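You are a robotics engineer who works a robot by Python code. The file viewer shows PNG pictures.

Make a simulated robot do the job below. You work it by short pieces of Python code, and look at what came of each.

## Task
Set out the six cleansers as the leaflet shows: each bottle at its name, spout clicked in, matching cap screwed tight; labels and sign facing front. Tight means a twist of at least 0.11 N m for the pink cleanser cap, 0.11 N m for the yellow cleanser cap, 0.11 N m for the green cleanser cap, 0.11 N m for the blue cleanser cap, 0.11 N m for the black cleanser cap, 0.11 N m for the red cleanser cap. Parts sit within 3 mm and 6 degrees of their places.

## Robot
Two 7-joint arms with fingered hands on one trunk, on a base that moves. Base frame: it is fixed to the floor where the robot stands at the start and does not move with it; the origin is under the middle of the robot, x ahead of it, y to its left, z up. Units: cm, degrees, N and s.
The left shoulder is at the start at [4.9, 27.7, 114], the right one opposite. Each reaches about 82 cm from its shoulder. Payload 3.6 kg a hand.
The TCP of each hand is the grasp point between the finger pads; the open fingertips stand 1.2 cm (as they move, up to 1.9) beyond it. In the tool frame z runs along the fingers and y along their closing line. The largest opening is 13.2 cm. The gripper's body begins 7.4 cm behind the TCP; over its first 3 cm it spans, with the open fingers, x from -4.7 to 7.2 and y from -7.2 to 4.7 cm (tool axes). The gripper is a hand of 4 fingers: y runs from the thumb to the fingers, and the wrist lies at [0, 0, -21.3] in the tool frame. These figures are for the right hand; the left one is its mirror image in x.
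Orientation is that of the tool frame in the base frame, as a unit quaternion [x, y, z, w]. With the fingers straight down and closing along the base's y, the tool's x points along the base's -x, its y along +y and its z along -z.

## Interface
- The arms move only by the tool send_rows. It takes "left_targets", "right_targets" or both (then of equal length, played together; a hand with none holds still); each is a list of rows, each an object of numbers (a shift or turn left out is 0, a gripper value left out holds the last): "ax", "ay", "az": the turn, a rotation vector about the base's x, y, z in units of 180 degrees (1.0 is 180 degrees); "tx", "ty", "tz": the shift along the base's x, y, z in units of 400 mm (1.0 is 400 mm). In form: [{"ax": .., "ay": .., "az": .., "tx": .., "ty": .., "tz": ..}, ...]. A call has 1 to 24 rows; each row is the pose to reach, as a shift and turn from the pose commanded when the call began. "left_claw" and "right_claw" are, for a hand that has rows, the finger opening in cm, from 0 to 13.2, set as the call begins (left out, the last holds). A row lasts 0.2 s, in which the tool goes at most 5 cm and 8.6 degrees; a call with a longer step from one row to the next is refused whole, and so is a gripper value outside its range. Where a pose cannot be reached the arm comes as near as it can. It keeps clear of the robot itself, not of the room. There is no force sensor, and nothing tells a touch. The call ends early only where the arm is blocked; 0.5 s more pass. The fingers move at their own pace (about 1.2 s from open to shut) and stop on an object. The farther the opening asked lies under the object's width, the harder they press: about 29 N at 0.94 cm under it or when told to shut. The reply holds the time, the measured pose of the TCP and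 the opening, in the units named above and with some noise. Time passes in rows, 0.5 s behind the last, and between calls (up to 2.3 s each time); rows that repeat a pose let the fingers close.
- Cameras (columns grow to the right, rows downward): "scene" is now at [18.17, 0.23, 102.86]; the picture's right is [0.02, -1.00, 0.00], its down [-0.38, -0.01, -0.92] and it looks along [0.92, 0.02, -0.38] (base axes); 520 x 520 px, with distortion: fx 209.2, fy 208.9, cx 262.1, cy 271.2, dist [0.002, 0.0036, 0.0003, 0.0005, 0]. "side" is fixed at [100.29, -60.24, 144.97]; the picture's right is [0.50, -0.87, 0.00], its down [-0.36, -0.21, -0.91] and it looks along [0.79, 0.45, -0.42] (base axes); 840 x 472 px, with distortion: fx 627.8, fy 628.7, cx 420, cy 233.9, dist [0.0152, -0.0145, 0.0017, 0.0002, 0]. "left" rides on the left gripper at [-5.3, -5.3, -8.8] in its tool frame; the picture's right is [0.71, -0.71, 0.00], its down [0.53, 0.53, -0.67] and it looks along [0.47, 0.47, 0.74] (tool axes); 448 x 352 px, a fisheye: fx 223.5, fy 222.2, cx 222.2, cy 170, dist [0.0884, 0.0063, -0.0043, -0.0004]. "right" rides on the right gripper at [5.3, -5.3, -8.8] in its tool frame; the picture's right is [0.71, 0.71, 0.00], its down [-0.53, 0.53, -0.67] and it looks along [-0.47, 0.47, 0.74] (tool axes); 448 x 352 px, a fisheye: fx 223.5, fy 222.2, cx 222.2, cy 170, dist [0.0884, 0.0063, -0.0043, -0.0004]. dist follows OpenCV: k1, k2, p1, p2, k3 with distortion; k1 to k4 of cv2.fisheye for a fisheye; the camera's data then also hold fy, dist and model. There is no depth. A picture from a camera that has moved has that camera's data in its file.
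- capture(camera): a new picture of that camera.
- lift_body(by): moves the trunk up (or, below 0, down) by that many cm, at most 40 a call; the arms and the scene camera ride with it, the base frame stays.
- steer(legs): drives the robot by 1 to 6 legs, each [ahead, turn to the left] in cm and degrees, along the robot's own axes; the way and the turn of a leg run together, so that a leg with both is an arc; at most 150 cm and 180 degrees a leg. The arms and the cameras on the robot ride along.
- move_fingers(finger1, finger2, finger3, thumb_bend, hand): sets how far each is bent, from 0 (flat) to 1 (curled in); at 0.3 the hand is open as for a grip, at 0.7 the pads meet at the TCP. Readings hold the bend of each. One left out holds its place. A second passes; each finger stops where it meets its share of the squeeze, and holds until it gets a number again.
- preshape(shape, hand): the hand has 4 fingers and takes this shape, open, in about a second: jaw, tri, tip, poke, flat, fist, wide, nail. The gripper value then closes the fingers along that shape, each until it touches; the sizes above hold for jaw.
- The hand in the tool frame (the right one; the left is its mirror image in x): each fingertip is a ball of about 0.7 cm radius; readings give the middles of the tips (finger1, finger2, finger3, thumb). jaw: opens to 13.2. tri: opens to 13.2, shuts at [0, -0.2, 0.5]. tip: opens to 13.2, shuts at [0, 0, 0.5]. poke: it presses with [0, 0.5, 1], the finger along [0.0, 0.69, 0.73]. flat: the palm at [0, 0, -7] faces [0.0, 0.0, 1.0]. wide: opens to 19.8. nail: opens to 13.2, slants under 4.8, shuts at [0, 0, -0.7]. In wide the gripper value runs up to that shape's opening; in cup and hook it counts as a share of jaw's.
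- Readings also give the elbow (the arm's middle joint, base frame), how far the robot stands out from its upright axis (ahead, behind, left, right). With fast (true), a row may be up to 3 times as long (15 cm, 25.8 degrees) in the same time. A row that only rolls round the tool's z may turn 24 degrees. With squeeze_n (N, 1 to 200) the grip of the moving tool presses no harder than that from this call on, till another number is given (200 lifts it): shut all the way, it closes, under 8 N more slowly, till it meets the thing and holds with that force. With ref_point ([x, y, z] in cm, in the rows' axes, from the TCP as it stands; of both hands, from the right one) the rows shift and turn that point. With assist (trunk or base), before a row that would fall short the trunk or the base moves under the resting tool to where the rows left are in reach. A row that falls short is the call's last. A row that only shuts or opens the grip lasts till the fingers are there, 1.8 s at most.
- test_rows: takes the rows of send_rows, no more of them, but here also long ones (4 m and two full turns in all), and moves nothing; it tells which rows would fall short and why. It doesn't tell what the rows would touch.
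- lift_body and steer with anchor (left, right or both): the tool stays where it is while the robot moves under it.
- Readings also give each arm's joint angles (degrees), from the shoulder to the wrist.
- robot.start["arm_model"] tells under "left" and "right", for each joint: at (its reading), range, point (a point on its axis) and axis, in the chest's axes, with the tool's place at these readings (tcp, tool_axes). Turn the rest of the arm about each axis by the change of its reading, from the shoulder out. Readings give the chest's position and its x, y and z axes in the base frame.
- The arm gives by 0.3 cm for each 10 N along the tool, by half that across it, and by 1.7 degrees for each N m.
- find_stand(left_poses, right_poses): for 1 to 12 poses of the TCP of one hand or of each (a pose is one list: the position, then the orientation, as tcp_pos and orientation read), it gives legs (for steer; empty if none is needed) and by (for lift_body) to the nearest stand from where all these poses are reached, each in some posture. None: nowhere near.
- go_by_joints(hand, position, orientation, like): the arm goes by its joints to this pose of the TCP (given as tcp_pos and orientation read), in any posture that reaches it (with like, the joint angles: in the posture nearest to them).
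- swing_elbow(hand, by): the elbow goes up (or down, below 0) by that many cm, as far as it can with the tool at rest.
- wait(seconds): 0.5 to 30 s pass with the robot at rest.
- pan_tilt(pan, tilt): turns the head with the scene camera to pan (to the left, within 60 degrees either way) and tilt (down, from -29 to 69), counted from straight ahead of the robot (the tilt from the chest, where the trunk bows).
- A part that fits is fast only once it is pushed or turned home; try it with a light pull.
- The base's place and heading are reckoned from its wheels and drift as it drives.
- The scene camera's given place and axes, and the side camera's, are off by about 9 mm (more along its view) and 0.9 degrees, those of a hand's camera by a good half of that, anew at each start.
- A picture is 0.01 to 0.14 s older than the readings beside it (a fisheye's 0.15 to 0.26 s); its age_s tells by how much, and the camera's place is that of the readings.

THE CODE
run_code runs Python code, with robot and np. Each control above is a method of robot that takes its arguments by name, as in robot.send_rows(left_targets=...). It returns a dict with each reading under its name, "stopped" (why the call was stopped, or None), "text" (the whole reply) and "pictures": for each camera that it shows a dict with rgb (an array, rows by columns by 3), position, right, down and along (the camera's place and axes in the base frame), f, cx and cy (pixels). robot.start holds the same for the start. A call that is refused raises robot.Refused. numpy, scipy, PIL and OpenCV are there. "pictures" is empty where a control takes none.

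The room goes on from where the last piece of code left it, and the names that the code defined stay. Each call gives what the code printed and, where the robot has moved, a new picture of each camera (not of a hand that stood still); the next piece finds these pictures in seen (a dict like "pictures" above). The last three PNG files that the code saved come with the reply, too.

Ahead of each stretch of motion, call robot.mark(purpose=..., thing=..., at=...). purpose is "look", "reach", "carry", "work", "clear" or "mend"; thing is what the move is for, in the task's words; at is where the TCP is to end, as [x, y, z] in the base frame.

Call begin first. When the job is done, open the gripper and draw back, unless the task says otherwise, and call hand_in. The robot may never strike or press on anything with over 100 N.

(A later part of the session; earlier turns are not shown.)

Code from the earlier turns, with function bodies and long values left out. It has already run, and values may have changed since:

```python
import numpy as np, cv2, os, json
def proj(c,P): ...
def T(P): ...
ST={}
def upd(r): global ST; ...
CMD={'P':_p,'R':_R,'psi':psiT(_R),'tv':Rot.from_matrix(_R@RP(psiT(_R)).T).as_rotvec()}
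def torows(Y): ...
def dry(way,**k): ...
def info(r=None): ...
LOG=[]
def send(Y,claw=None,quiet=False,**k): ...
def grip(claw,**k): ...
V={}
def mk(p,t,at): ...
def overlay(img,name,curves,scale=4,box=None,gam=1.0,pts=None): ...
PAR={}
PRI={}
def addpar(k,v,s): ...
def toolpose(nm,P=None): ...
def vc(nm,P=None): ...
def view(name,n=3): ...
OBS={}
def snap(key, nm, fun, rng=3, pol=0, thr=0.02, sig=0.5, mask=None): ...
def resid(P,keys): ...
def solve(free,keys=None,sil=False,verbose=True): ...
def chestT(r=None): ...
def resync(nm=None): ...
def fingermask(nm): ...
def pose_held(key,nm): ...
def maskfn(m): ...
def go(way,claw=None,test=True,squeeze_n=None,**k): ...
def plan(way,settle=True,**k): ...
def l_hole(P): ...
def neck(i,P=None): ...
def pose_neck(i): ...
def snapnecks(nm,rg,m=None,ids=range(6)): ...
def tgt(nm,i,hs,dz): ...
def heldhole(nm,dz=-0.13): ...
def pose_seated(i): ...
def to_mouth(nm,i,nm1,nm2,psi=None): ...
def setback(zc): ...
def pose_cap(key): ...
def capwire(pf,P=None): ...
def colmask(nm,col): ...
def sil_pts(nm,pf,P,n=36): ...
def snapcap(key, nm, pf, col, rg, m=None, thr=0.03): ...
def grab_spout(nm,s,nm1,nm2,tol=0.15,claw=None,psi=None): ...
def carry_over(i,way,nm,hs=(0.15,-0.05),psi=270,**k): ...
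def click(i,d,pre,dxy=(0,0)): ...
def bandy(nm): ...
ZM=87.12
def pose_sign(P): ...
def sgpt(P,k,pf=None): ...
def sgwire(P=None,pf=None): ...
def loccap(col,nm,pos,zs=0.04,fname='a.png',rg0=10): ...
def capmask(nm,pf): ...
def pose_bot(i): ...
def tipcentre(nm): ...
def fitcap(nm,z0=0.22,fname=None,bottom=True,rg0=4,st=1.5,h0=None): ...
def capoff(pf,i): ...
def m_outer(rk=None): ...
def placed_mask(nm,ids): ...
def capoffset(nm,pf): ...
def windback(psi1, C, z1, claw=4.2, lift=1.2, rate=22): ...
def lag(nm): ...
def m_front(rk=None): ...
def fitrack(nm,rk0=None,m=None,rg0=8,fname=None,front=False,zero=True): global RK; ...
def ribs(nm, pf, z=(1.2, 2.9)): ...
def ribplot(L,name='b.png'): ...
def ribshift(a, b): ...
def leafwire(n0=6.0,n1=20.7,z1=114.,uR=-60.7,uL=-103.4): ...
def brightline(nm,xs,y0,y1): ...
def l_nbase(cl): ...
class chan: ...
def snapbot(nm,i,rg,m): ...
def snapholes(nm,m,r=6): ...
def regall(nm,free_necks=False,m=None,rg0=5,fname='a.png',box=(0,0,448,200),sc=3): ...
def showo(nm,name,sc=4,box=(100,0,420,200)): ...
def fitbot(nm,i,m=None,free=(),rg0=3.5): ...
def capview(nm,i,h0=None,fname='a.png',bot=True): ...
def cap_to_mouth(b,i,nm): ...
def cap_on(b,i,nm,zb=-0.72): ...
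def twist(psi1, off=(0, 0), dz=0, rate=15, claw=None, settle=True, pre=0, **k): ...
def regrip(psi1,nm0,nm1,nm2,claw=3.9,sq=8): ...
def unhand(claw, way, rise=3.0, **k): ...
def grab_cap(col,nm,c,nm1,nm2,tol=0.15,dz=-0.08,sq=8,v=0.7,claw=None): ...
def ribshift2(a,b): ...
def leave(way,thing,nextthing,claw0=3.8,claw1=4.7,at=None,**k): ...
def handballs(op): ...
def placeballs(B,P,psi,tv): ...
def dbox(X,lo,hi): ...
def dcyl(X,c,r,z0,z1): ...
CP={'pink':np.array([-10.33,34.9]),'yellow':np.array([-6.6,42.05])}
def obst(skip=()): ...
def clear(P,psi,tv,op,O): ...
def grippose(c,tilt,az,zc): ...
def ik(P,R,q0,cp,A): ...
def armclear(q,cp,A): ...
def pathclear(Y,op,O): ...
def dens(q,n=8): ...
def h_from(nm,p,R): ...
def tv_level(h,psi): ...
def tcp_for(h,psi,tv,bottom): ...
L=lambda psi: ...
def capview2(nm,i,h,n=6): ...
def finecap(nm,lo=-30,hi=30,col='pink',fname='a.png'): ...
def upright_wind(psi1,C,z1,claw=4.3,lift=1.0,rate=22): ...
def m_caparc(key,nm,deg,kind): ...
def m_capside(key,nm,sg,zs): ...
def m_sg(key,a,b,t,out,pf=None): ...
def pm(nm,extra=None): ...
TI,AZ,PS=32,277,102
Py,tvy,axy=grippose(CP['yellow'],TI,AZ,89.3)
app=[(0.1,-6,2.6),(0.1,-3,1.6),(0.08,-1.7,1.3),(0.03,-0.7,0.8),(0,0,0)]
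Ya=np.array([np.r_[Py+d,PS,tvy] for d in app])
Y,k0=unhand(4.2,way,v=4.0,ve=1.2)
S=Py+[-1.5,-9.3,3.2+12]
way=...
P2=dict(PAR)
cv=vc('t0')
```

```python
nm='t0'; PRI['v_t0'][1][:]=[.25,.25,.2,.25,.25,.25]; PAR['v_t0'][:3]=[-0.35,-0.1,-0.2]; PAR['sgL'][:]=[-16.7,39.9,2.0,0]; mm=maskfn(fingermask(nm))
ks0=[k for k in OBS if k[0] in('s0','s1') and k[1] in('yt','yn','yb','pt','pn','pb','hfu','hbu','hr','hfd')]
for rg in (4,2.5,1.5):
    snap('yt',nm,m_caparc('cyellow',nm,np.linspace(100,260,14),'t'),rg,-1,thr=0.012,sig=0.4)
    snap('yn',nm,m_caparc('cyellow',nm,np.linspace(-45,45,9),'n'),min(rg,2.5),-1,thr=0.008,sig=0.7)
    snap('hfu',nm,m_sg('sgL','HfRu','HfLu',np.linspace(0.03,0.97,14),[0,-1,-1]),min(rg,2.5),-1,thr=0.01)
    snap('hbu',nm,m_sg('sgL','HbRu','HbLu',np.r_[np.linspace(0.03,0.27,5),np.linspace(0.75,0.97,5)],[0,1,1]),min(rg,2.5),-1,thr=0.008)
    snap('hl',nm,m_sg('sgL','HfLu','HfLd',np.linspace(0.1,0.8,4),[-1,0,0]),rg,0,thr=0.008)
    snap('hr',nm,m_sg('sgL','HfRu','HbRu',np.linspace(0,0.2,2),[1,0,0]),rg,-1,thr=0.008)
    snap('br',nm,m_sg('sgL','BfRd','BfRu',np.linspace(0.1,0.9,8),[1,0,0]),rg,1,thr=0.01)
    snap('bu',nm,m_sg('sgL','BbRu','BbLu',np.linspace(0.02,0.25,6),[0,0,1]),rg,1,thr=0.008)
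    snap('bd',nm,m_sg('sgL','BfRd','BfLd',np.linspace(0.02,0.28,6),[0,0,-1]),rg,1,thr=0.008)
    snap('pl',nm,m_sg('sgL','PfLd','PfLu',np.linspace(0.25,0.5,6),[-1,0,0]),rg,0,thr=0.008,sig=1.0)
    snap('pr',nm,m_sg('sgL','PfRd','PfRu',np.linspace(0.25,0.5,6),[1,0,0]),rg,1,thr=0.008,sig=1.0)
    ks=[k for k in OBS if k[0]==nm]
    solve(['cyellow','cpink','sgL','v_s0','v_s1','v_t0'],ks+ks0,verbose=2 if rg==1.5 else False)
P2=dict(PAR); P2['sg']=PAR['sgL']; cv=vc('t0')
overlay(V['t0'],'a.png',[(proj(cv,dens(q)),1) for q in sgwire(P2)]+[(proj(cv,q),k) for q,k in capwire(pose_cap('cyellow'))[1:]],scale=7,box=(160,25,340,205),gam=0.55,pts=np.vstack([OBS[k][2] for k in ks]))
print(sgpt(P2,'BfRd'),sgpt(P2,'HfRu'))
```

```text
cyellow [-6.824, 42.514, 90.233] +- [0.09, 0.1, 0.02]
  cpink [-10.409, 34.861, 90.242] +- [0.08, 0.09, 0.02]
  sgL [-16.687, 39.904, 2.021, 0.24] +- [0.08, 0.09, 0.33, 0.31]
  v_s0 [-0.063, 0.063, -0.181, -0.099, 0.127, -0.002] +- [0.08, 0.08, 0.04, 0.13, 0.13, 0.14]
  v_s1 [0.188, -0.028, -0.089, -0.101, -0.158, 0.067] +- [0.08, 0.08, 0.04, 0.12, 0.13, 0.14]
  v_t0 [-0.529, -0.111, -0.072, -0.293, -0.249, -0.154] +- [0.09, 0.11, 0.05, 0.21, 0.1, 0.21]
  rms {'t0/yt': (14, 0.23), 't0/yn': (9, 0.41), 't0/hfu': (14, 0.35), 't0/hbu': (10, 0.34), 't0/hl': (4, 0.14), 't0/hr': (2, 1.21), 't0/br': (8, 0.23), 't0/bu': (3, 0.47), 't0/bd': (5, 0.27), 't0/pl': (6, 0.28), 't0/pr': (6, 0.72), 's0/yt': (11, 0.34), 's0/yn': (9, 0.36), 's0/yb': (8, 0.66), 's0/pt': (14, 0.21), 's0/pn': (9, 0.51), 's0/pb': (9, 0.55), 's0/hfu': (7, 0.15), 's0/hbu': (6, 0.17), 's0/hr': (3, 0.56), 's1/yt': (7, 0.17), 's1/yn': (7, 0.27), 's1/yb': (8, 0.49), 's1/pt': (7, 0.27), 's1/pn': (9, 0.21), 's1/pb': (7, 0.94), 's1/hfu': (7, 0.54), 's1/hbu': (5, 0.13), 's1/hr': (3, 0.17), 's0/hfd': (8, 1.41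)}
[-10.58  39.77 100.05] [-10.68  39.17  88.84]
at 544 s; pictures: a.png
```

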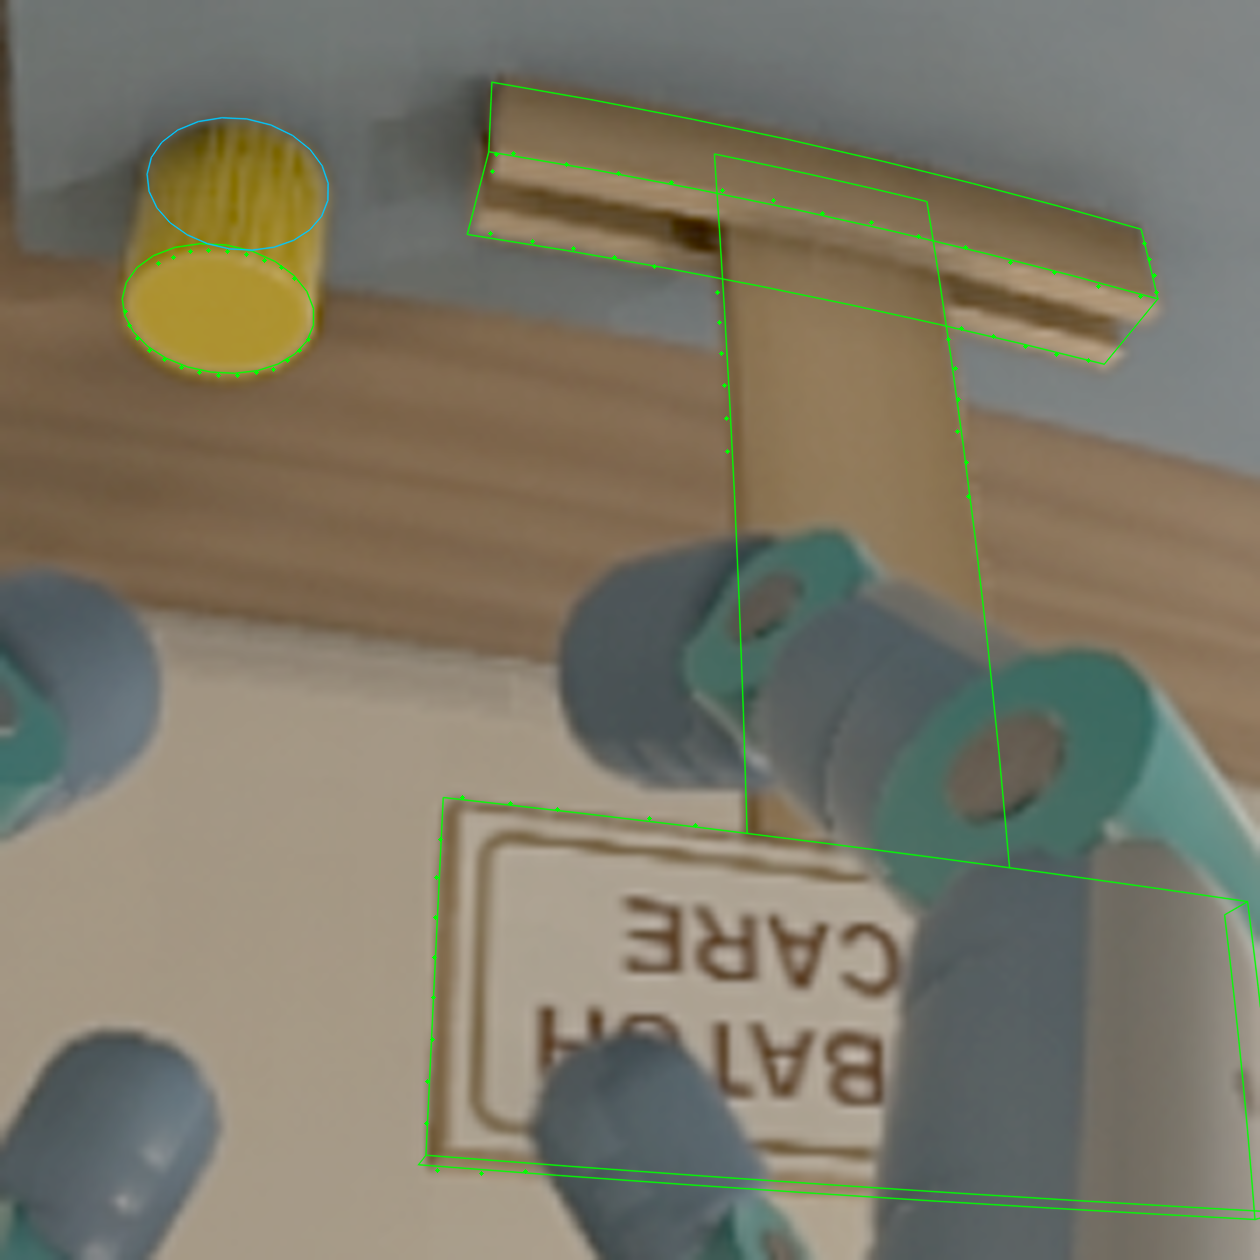

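```python
mk('reach','yellow cleanser cap',Py)
r=upd(robot.lift_body(by=-12)); print(r['stopped'],chestT()[0],r['chest axes'])
view('t1',6); resync('t1'); info(); V['t1']['cmd']=dict(CMD); print(CMD['P'],CMD['psi'],np.degrees(CMD['tv']),np.degrees(tvy))
def regyel(nm,v0=(-0.3,0,-0.1),fname='a.png',holder=True,rgs=(6,3,2,1.5),box=None):
    PRI['v_'+nm][1][:]=[.4,.4,.25,.2,.2,.2]; PAR['v_'+nm][:3]=v0; mm=maskfn(fingermask(nm))
    for rg in rgs:
        snap('yt',nm,m_caparc('cyellow',nm,np.linspace(95,265,18),'t'),rg,-1,thr=0.012,sig=0.4,mask=mm)
        snap('yn',nm,m_caparc('cyellow',nm,np.linspace(-50,50,9),'n'),min(rg,3),-1,thr=0.008,sig=0.8,mask=mm)
        for sg in (1,-1): snap('ys%d'%sg,nm,m_capside('cyellow',nm,sg,np.linspace(0.4,2.4,6)),rg,0,thr=0.008,sig=0.7,mask=mm)
        if rg<4: snap('yb',nm,m_caparc('cyellow',nm,np.linspace(-45,45,9),'b'),min(rg,2.5),0,thr=0.008,sig=1.0,mask=mm)
        if holder:
            snap('hfu',nm,m_sg('sgL','HfRu','HfLu',np.linspace(0.03,0.97,20),[0,-1,-1]),min(rg,2.5),-1,thr=0.01,mask=mm,sig=0.7)
            snap('hl',nm,m_sg('sgL','HfLu','HfLd',np.linspace(0.1,0.8,4),[-1,0,0]),rg,0,thr=0.008,mask=mm,sig=0.7)
        ks=[k for k in OBS if k[0]==nm]; solve(['v_'+nm],ks,verbose=False)
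    print(nm,'view',PAR['v_'+nm],[(k[1],len(r),round(float(np.sqrt(np.mean(r**2)))*OBS[k][4],1)) for k,r in zip(ks,resid(PAR,ks)) if len(r)])
    P2=dict(PAR); P2['sg']=PAR['sgL']; cv=vc(nm); uv=proj(cv,PAR['cyellow']-[0,0,1.2]); box=box or (uv[0]-60,uv[1]-55,uv[0]+120,uv[1]+65)
    overlay(V[nm],fname,[(proj(cv,dens(q)),1) for q in sgwire(P2)]+[(proj(cv,q),k) for q,k in capwire(pose_cap('cyellow'))[1:]],scale=7,box=box,gam=0.55,pts=np.vstack([OBS[k][2] for k in ks]))
    p,R=toolpose(nm); print('tool',p,'minus goal',p-Py,'cmd-tool',V[nm]['cmd']['P']-p); return p
p=regyel('t1',v0=(-0.4,-0.1,-0.1))
```

```text
None [-62.43 -31.13 121.95] [[-0.4601, 0.8878, -0.0111], [-0.8878, -0.4602, 0.0001], [-0.005, 0.0099, 0.9999]]
t 545.5 tcp [-8.28 33.09 92.96] psi 103.1 err [-0.   -0.03 -0.06] [-0.1 -0.1  0. ] w 4.63 elbow [-16.  -5. 115.] q [-62, 44, 59, 75, -90, 54, 104] 
[-8.28 33.12 93.02] 103.0602839069083 [31.67  4.26 -0.86] [31.76  3.9   0.  ]
t1 view [-0.04 -0.05 -0.26 -0.02 -0.11  0.06] [('yt', 13, 0.1), ('yn', 9, 0.7), ('ys1', 4, 0.4), ('ys-1', 6, 0.1), ('hfu', 7, 0.3), ('yb', 4, 0.3)]
tool [-8.32 33.09 92.79] minus goal [-1.5  -9.15  3.06] cmd-tool [0.04 0.03 0.23]
at 546 s; pictures: scene, right, left, side, a.png
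```

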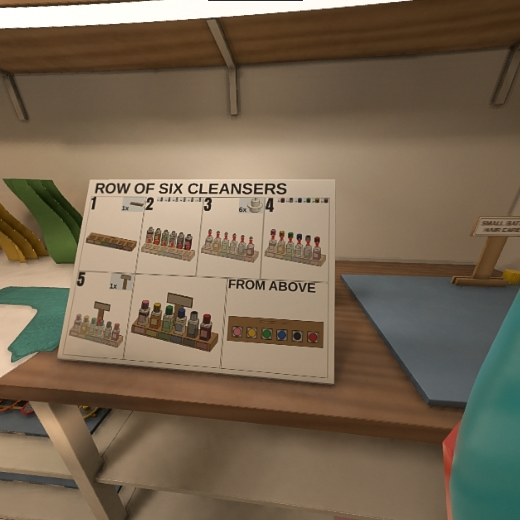

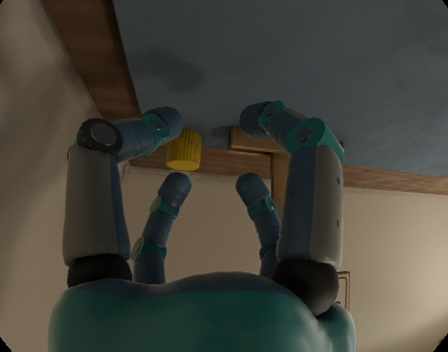

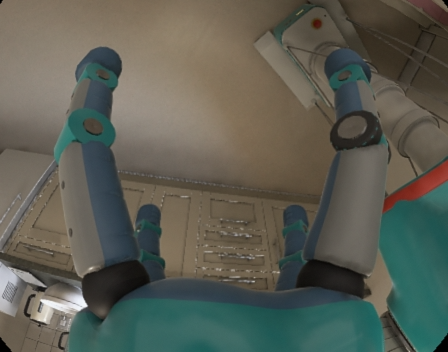

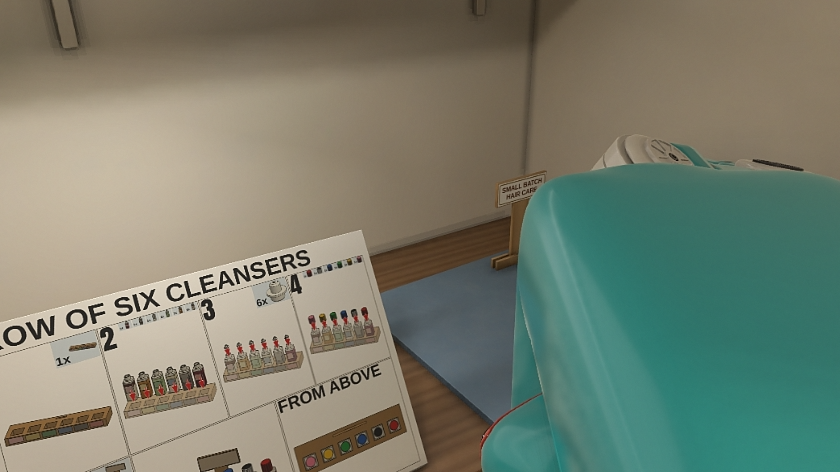

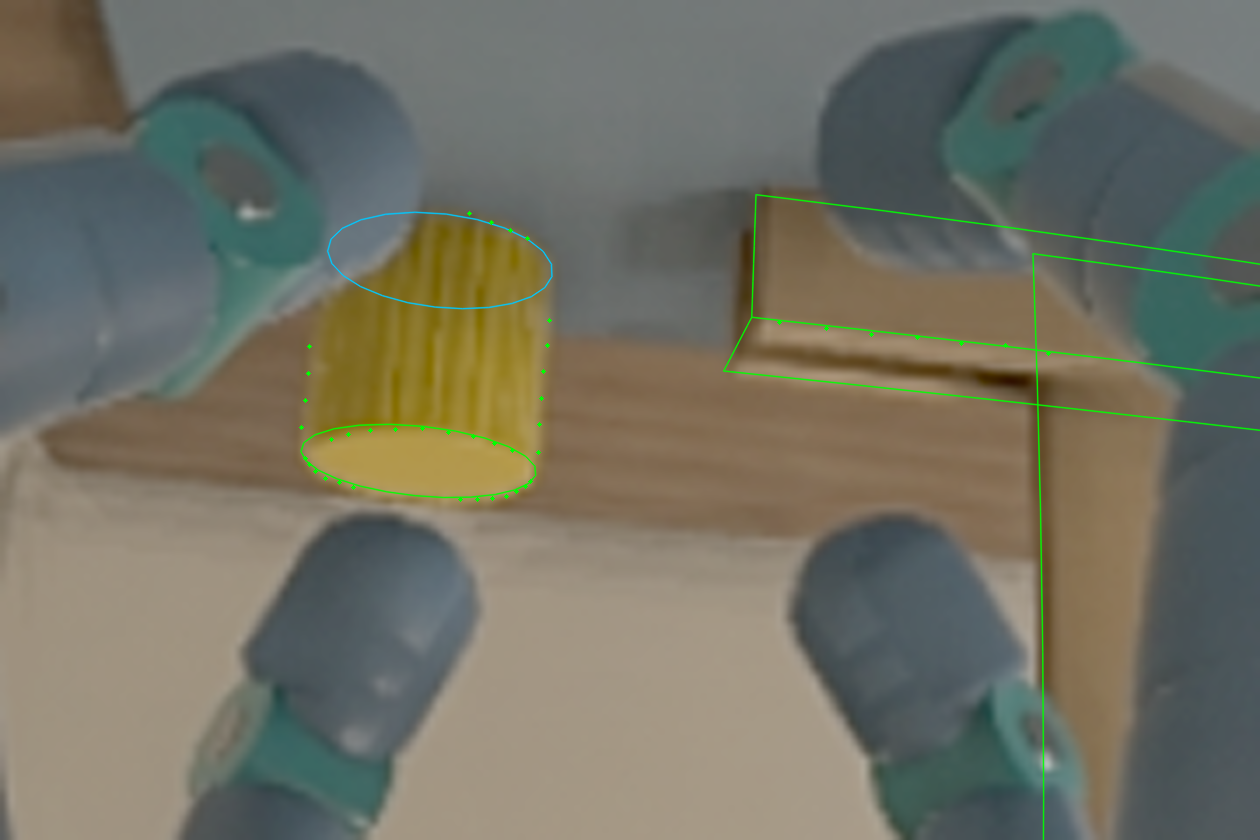

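```python
CP['yellow']=PAR['cyellow'][:2].copy(); Py,tvy,axy=grippose(CP['yellow'],TI,AZ,89.3)
d=V['t1']['cmd']['P']-p+[0,-0.1,0]
full=[tuple(Py+d+a)+(PS,tvy) for a in app]; print(dry(full,v=1.0,w=3))
go([tuple(Py+d+[-0.3,-6,2.5])+(PS,tvy),tuple(Py+d+[0.1,-3,1.6])+(PS,tvy)],v=1.2,w=3,ve=0.5)
view('t2',6); p=regyel('t2',v0=(-0.05,-0.05,-0.2))
```

```text
every row is in reach
rows 9
t 547.7 tcp [-6.77 39.13 91.46] psi 102.6 err [-0.11 -0.06 -0.1 ] [-0.4  0.1 -0.2] w 4.63 elbow [-19.   2. 113.] q [-49, 54, 59, 53, -93, 59, 95] 
t2 view [-0.05 -0.05 -0.29 -0.02 -0.24  0.09] [('yt', 18, 0.2), ('yn', 7, 0.8), ('ys1', 6, 0.3), ('ys-1', 6, 0.6), ('hfu', 8, 0.3), ('hl', 4, 0.1), ('yb', 9, 0.2)]
tool [-6.7  39.13 91.28] minus goal [ 0.09 -3.12  1.55] cmd-tool [0.05 0.05 0.28]
at 548 s; pictures: scene, right, side, a.png
```

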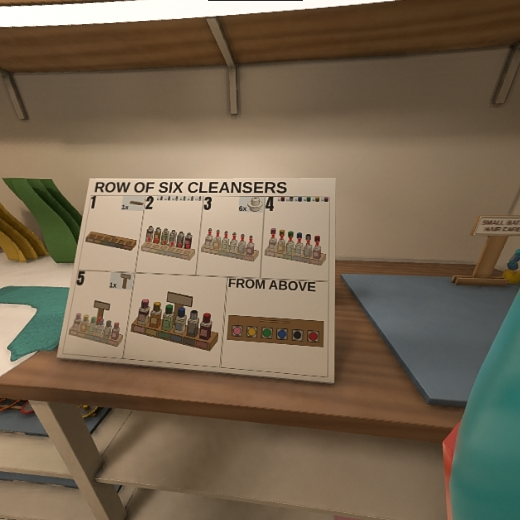

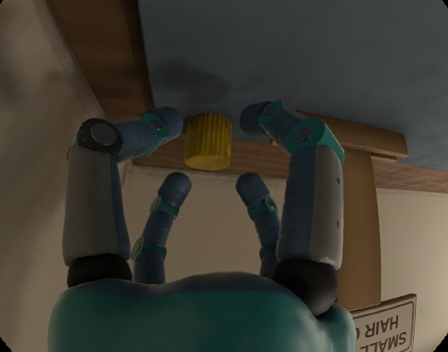

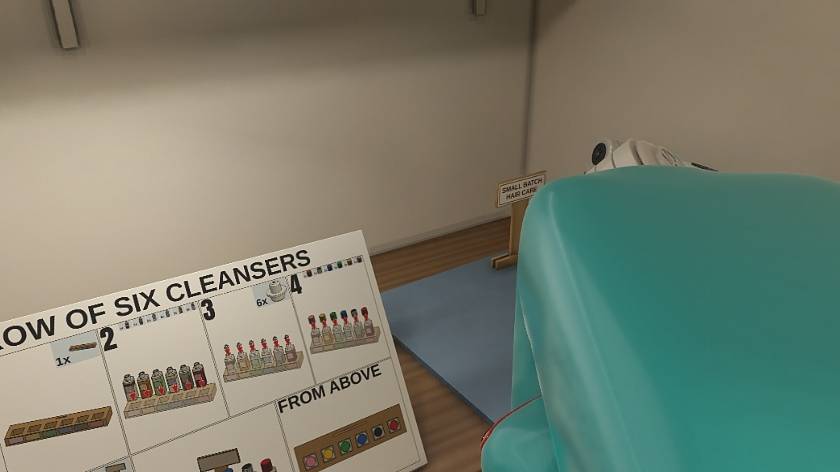

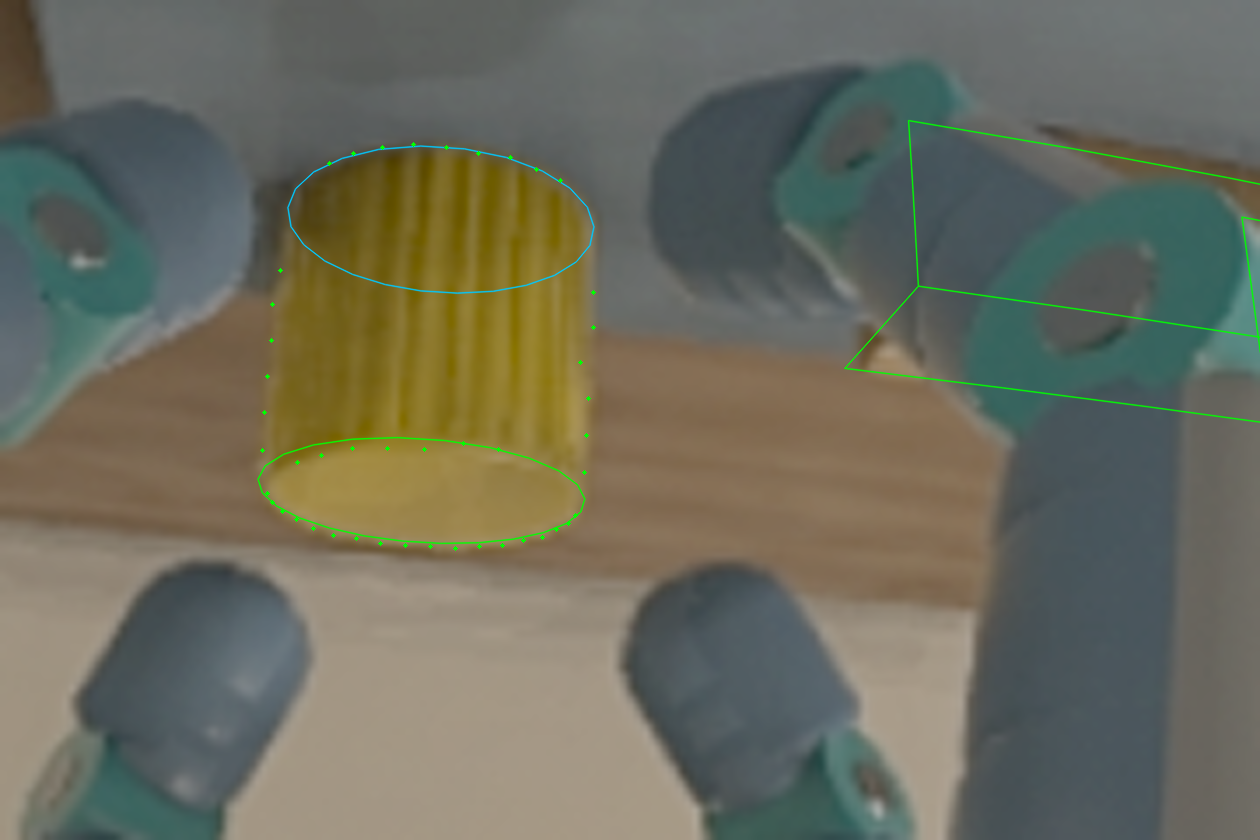

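```python
d=V['t2']['cmd']['P']-p+[0,-0.05,0.04]
go([tuple(Py+d+a)+(PS,tvy) for a in app[2:]],v=0.55,w=3,ve=0.3)
view('t3',6); p=regyel('t3',v0=(-0.05,-0.05,-0.25),rgs=(4,2.5,1.5))
```

```text
rows 10
t 549.8 tcp [-6.81 42.2  90.05] psi 102.6 err [-0.06 -0.05  0.01] [-0.4  0.1 -0.2] w 4.63 elbow [-21.   7. 113.] q [-40, 60, 56, 40, -92, 58, 89] 
t3 view [-0.06 -0.24 -0.16  0.06 -0.29 -0.14] [('yt', 1, 0.6), ('yn', 9, 0.7), ('ys1', 5, 0.7), ('ys-1', 4, 0.6), ('hfu', 13, 0.2), ('hl', 4, 0.4), ('yb', 9, 0.5)]
tool [-6.7  42.05 89.9 ] minus goal [ 0.09 -0.2   0.18] cmd-tool [-0.05  0.2   0.14]
at 550 s; pictures: scene, right, side, a.png
```

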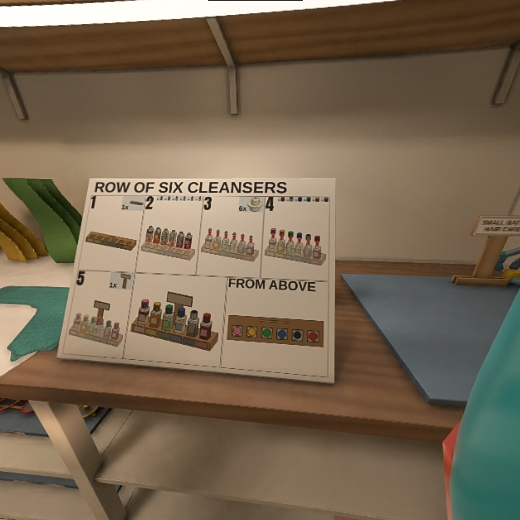

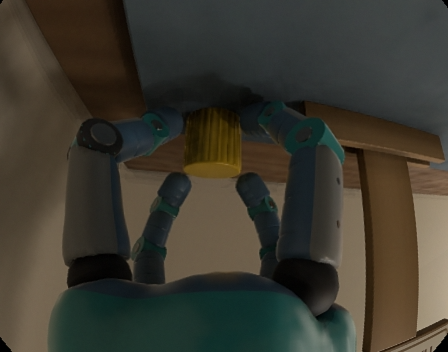

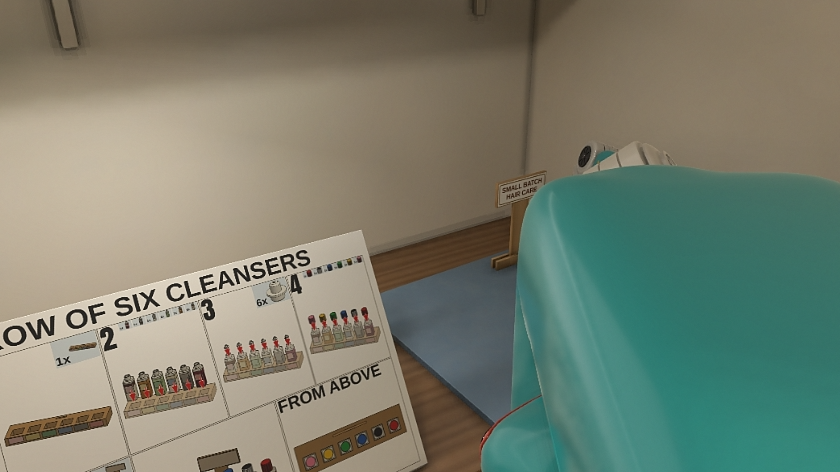

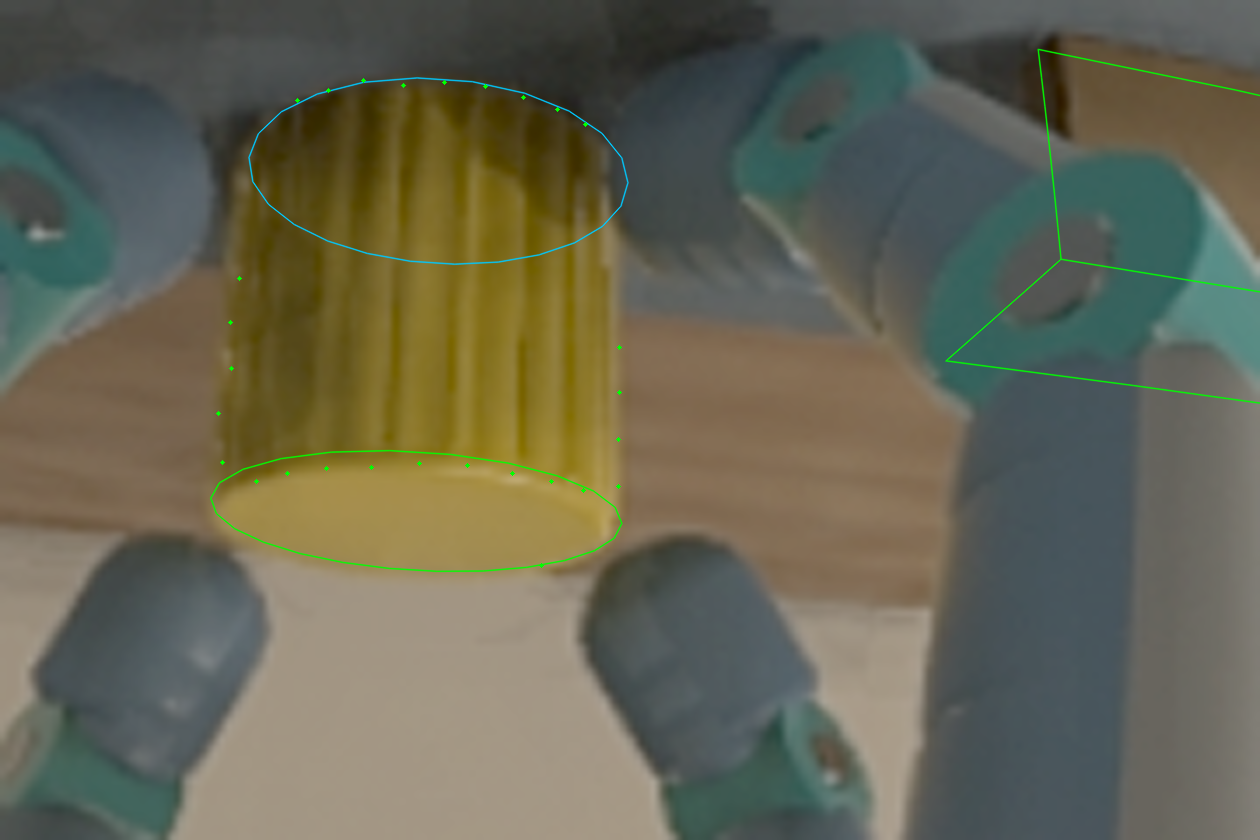

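```python
send(np.array([np.r_[CMD['P']+[-0.04,0.12,-0.16],CMD['psi'],CMD['tv']]]))
grip(0,squeeze_n=6); print(ST['right_fingertips'])
view('t4',6); PAR['v_t4'][:]=PAR['v_t3']; PRI['v_t4'][0][:]=PAR['v_t3']
h0=h_from('t4',PAR['cyellow'],np.eye(3)); print(h0)
addpar('h_t4',h0,[.3,.3,.3,8,8,0.01]); pf=pose_held('h_t4','t4')
overlay(V['t4'],'a.png',[(proj(vc('t4'),q),k) for q,k in capwire(pf)[1:]],scale=9,box=(145,85,285,215),gam=0.55)
```

```text
t 550.3 tcp [-6.72 42.28 89.79] psi 102.5 err [ 0.06 -0.09 -0.09] [-0.2  0.1 -0.3] w 4.63 elbow [-21.   8. 112.] q [-40, 60, 56, 38, -92, 58, 88] 
t 552.2 tcp [-6.65 42.29 89.75] psi 102.6 err [ 0.14 -0.08 -0.13] [-0.3  0.  -0.2] w 3.12 elbow [-21.   8. 112.] q [-40, 60, 56, 38, -92, 58, 88] 
[[2.17, -0.05, 0.5], [-0.05, 2.17, 0.46], [-2.04, -0.12, 0.56], [-0.03, -2.22, 0.47]]
[ -0.61   0.05   0.19  -2.92 -31.67   0.  ]
at 552 s; pictures: scene, right, side, a.png
```

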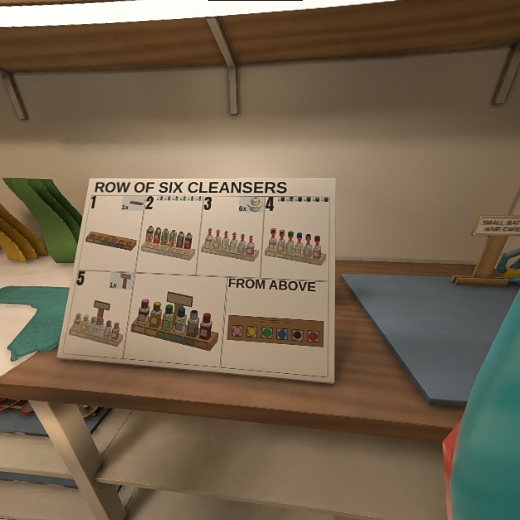

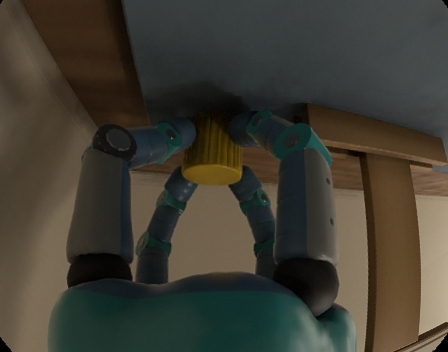

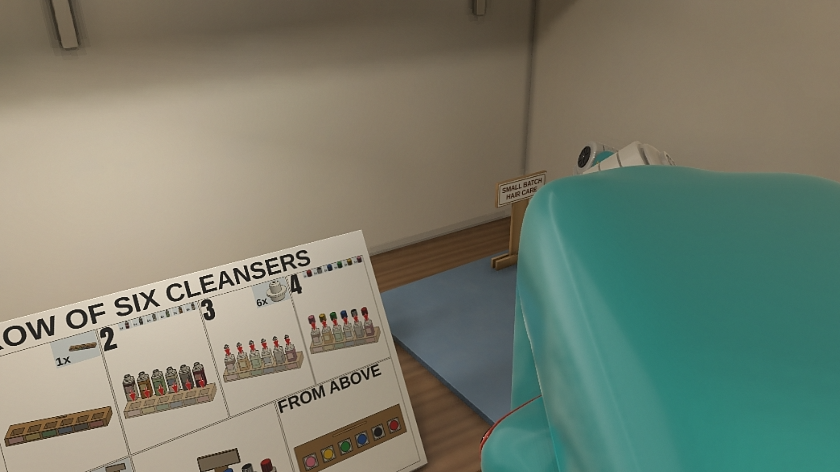

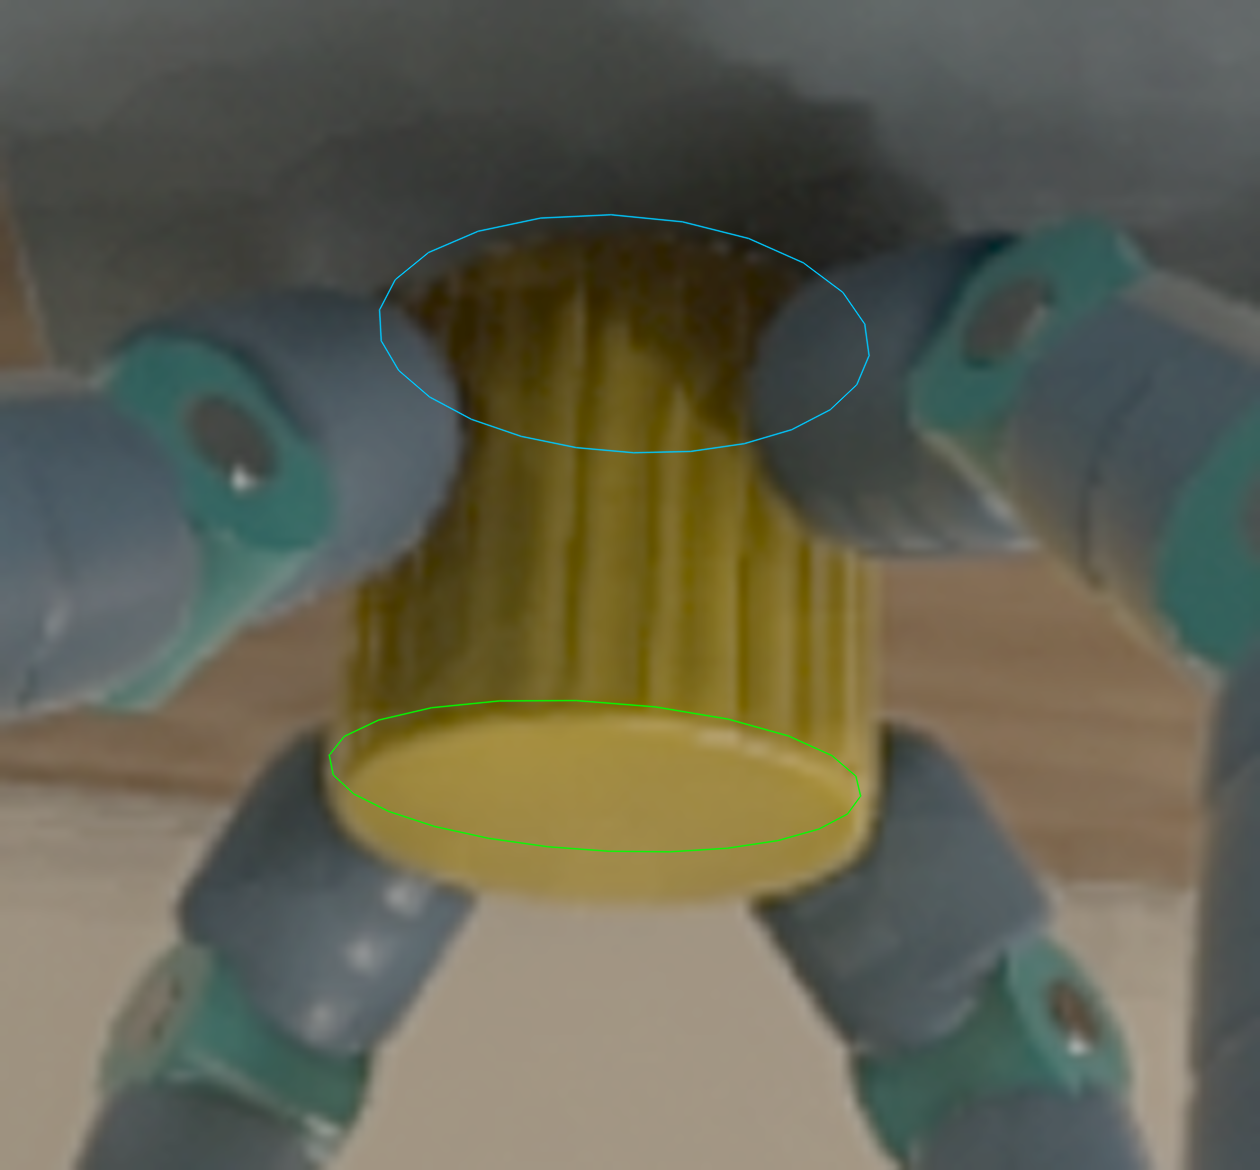

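```python
hy=h0.copy(); hy[:5]=[-0.62,0.0,0.45,-2.5,-26]
pf=fitcap('t4',h0=hy,st=6,rg0=5,fname='a.png'); PRI['h_t4'][1][:3]=[.25,.25,.25]
solve(['h_t4'],[('t4',k) for k in('ct','cn','cb')],verbose=True); p,R=pf(PAR); print(p,np.degrees(R[:2,2]),'bottom',p-R[:,2]*3.14)
hy=PAR['h_t4'].copy(); L=lambda psi:tv_level(hy,psi)
P=CMD['P']; D=np.array([-12.0,31.5]); e=tcp_for(hy,108,L(108),np.r_[D,ZM+0.9])+[0,0,0.2]; print(e,np.degrees(L(108)))
way=[tuple(P+[0.03,-0.5,0.5])+(PS,tvy),tuple(P+[0.08,-2.5,1.2])+(PS,tvy),tuple(P+[-0.6,-6,1.5])+(103,tvy*0.6+0.4*L(103)),(e[0]+0.8,e[1]+1.0,e[2]+0.35,107,L(107)),(e[0],e[1],e[2],108,L(108))]
Y=plan(way,v=1.5,w=4,vs=0.5,ve=0.6); print(len(Y),pathclear(Y-np.r_[0,0,0.2,0,0,0,0],3.3,obst(['yellow'])),dry(way,v=1.5,w=4,vs=0.5,ve=0.6))
```

```text
h_t4 [ -0.54  -0.03   0.49  -1.81 -25.13] tips [ 0.06 -0.03] [('ct', 21, 0.2), ('cn', 9, 0.3)]
  h_t4 [-0.463, -0.033, 0.569, -1.805, -25.32, 0.0] +- [0.08, 0.02, 0.08, 0.71, 0.47, 0.01]
  rms {'t4/ct': (21, 0.13), 't4/cn': (9, 0.23)}
[-6.86 42.18 90.48] [ 0.19 -6.43] bottom [-6.87 42.53 87.36]
[-11.9   31.35  90.65] [24.64  6.11  0.  ]
14 {'board': 0.98, 'post': 2.98, 'holder': 1.12, 'mat': 0.71, 'wall': 1.44} every row is in reach
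at 552 s; pictures: scene, side, a.png
```

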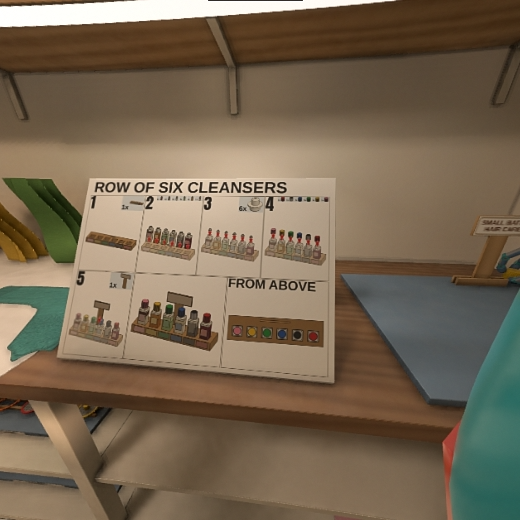

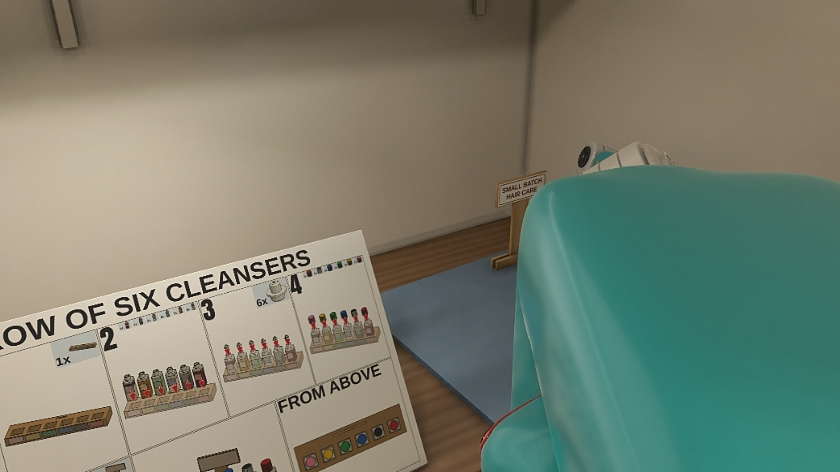

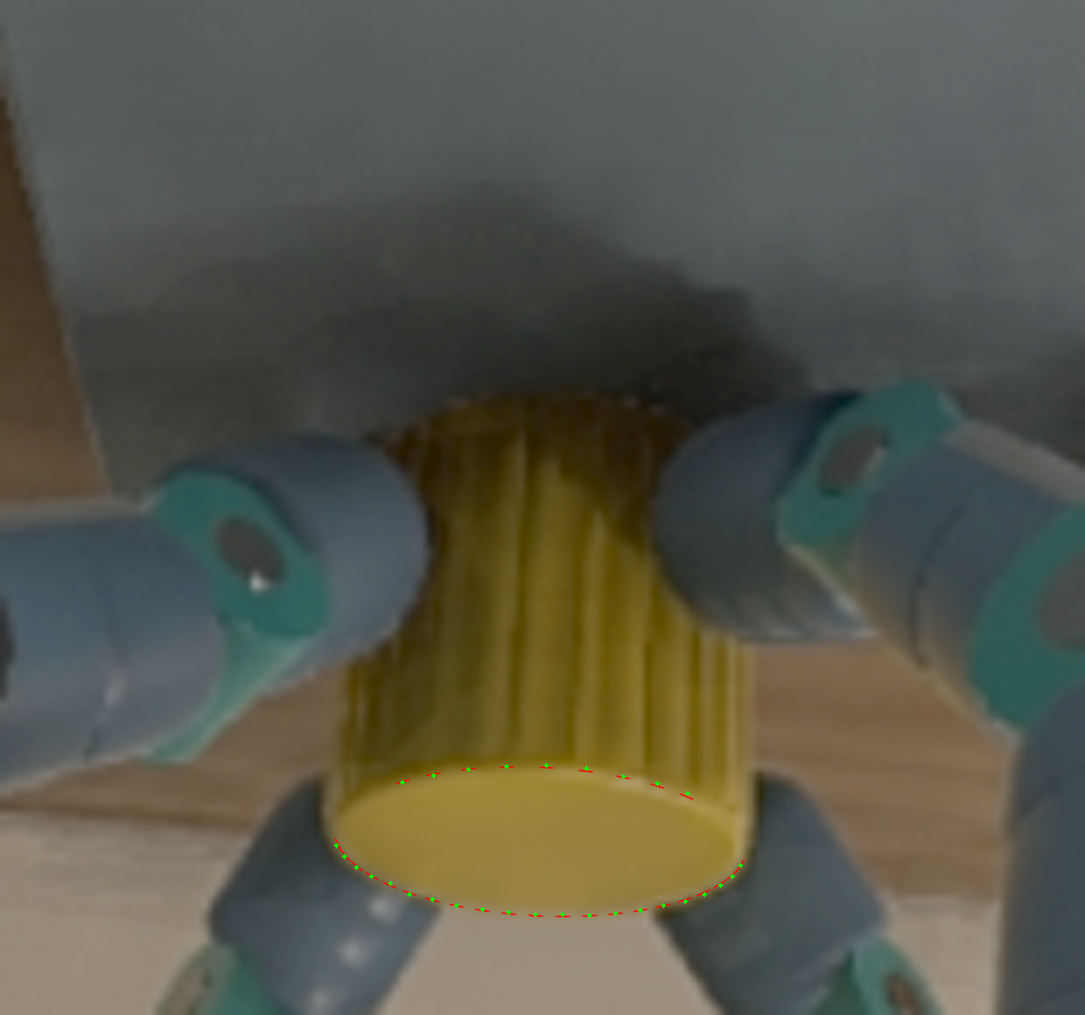

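```python
mk('carry','yellow cleanser cap',(D[0],D[1],89.8))
go(way,v=1.5,w=4,vs=0.5,ve=0.6)
view('t5',6); PAR['v_t5'][:3]=[0,0,-0.2]; pf=fitcap('t5',h0=hy,st=6,rg0=5,fname='a.png'); p,R=pf(PAR); print(p,np.degrees(R[:2,2]),'bottom',p-R[:,2]*3.14,ST['right_fingertips'])
```

```text
rows 14
t 555.4 tcp [-11.89  31.36  90.51] psi 108.2 err [ 0.    0.01 -0.14] [-0.   0.3 -0.1] w 3.11 elbow [-18.  -5. 110.] q [-54, 39, 64, 80, -103, 69, 104] 
h_t5 [ -0.44  -0.04   0.57  -0.99 -23.75] tips [ 0.06 -0.03] [('ct', 21, 0.8), ('cn', 9, 0.2), ('cb', 9, 0.1)]
[-12.01  31.45  91.  ] [ 0.05 -1.72] bottom [-12.01  31.55  87.86] [[2.17, -0.05, 0.5], [-0.05, 2.17, 0.46], [-2.04, -0.12, 0.56], [-0.03, -2.22, 0.47]]
at 555 s; pictures: scene, right, side, a.png
```

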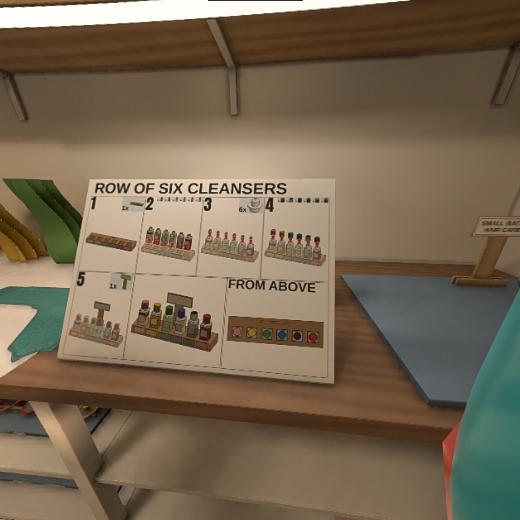

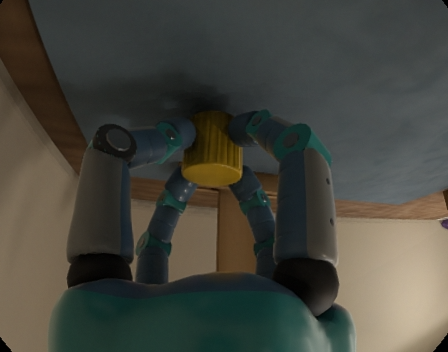

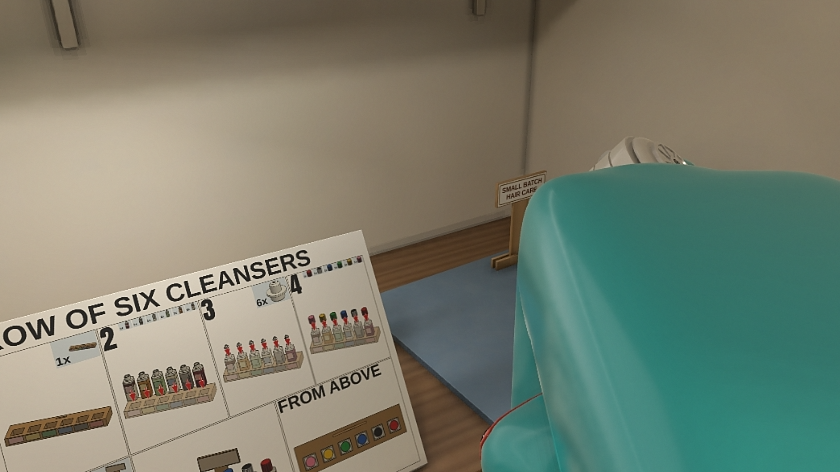

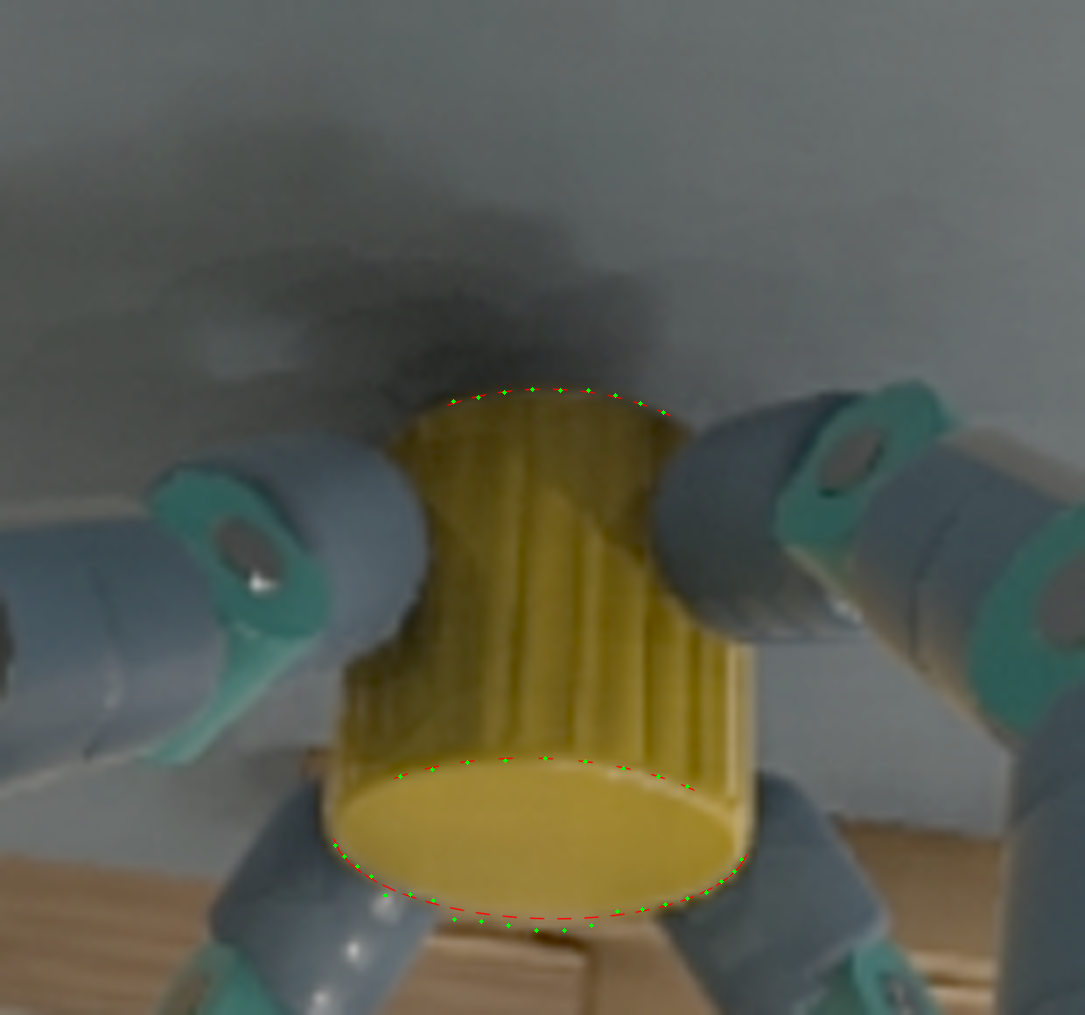

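```python
hy=PAR['h_t5'].copy(); P=CMD['P'].copy(); tv=CMD['tv']*0.96; cxy=p[:2]-R[:2,2]*1.5
go([(P[0],P[1],P[2]-0.72,108,tv)],v=0.3,w=2)
P=CMD['P'].copy(); mk('reach','yellow cleanser cap',(cxy[0],cxy[1],90.15))
e=np.r_[cxy,90.35]
Y=plan([(P[0]*0.7+e[0]*0.3,P[1]*0.7+e[1]*0.3,P[2]+0.45,112,tv*0.75),(e[0],e[1],e[2]+0.15,124,tv*0.15),(e[0],e[1],e[2],128,tv*0)],v=1,w=6)
Y=np.r_[[np.r_[P+[0,0,0.02*i],108,tv] for i in (1,2,3)],Y]; print(len(Y),robot.test_rows(right_targets=torows(Y))['text'].split('\n')[0])
send(Y,5.2)
view('t6',5); pf=fitcap('t6',h0=[0,0,0.1,0,0,0],rg0=8,fname='a.png'); print(pf(PAR)[0],capoffset('t6',pf))
```

```text
rows 5
t 556.6 tcp [-11.84  31.41  89.79] psi 108.2 err [ 0.06  0.06 -0.14] [-0.   0.  -0.2] w 3.11 elbow [-19.  -5. 110.] q [-54, 40, 63, 80, -104, 68, 104] 
11 every row is in reach
t 560.0 tcp [-12.03  31.41  90.12] psi 128.0 err [-0.02 -0.09 -0.23] [-0.2 -0.   0. ] w 5.2 elbow [-19.   4. 115.] q [-53, 58, 52, 65, -102, 84, 90] 
h_t6 [-0.02  0.03  0.23 -0.12  0.36] tips [-0.03 -0.04] [('ct', 21, 0.1), ('cn', 9, 0.2), ('cb', 9, 0.3)]
[-12.16  31.45  90.35] [0.01 0.04]
at 560 s; pictures: scene, right, side, a.png
```

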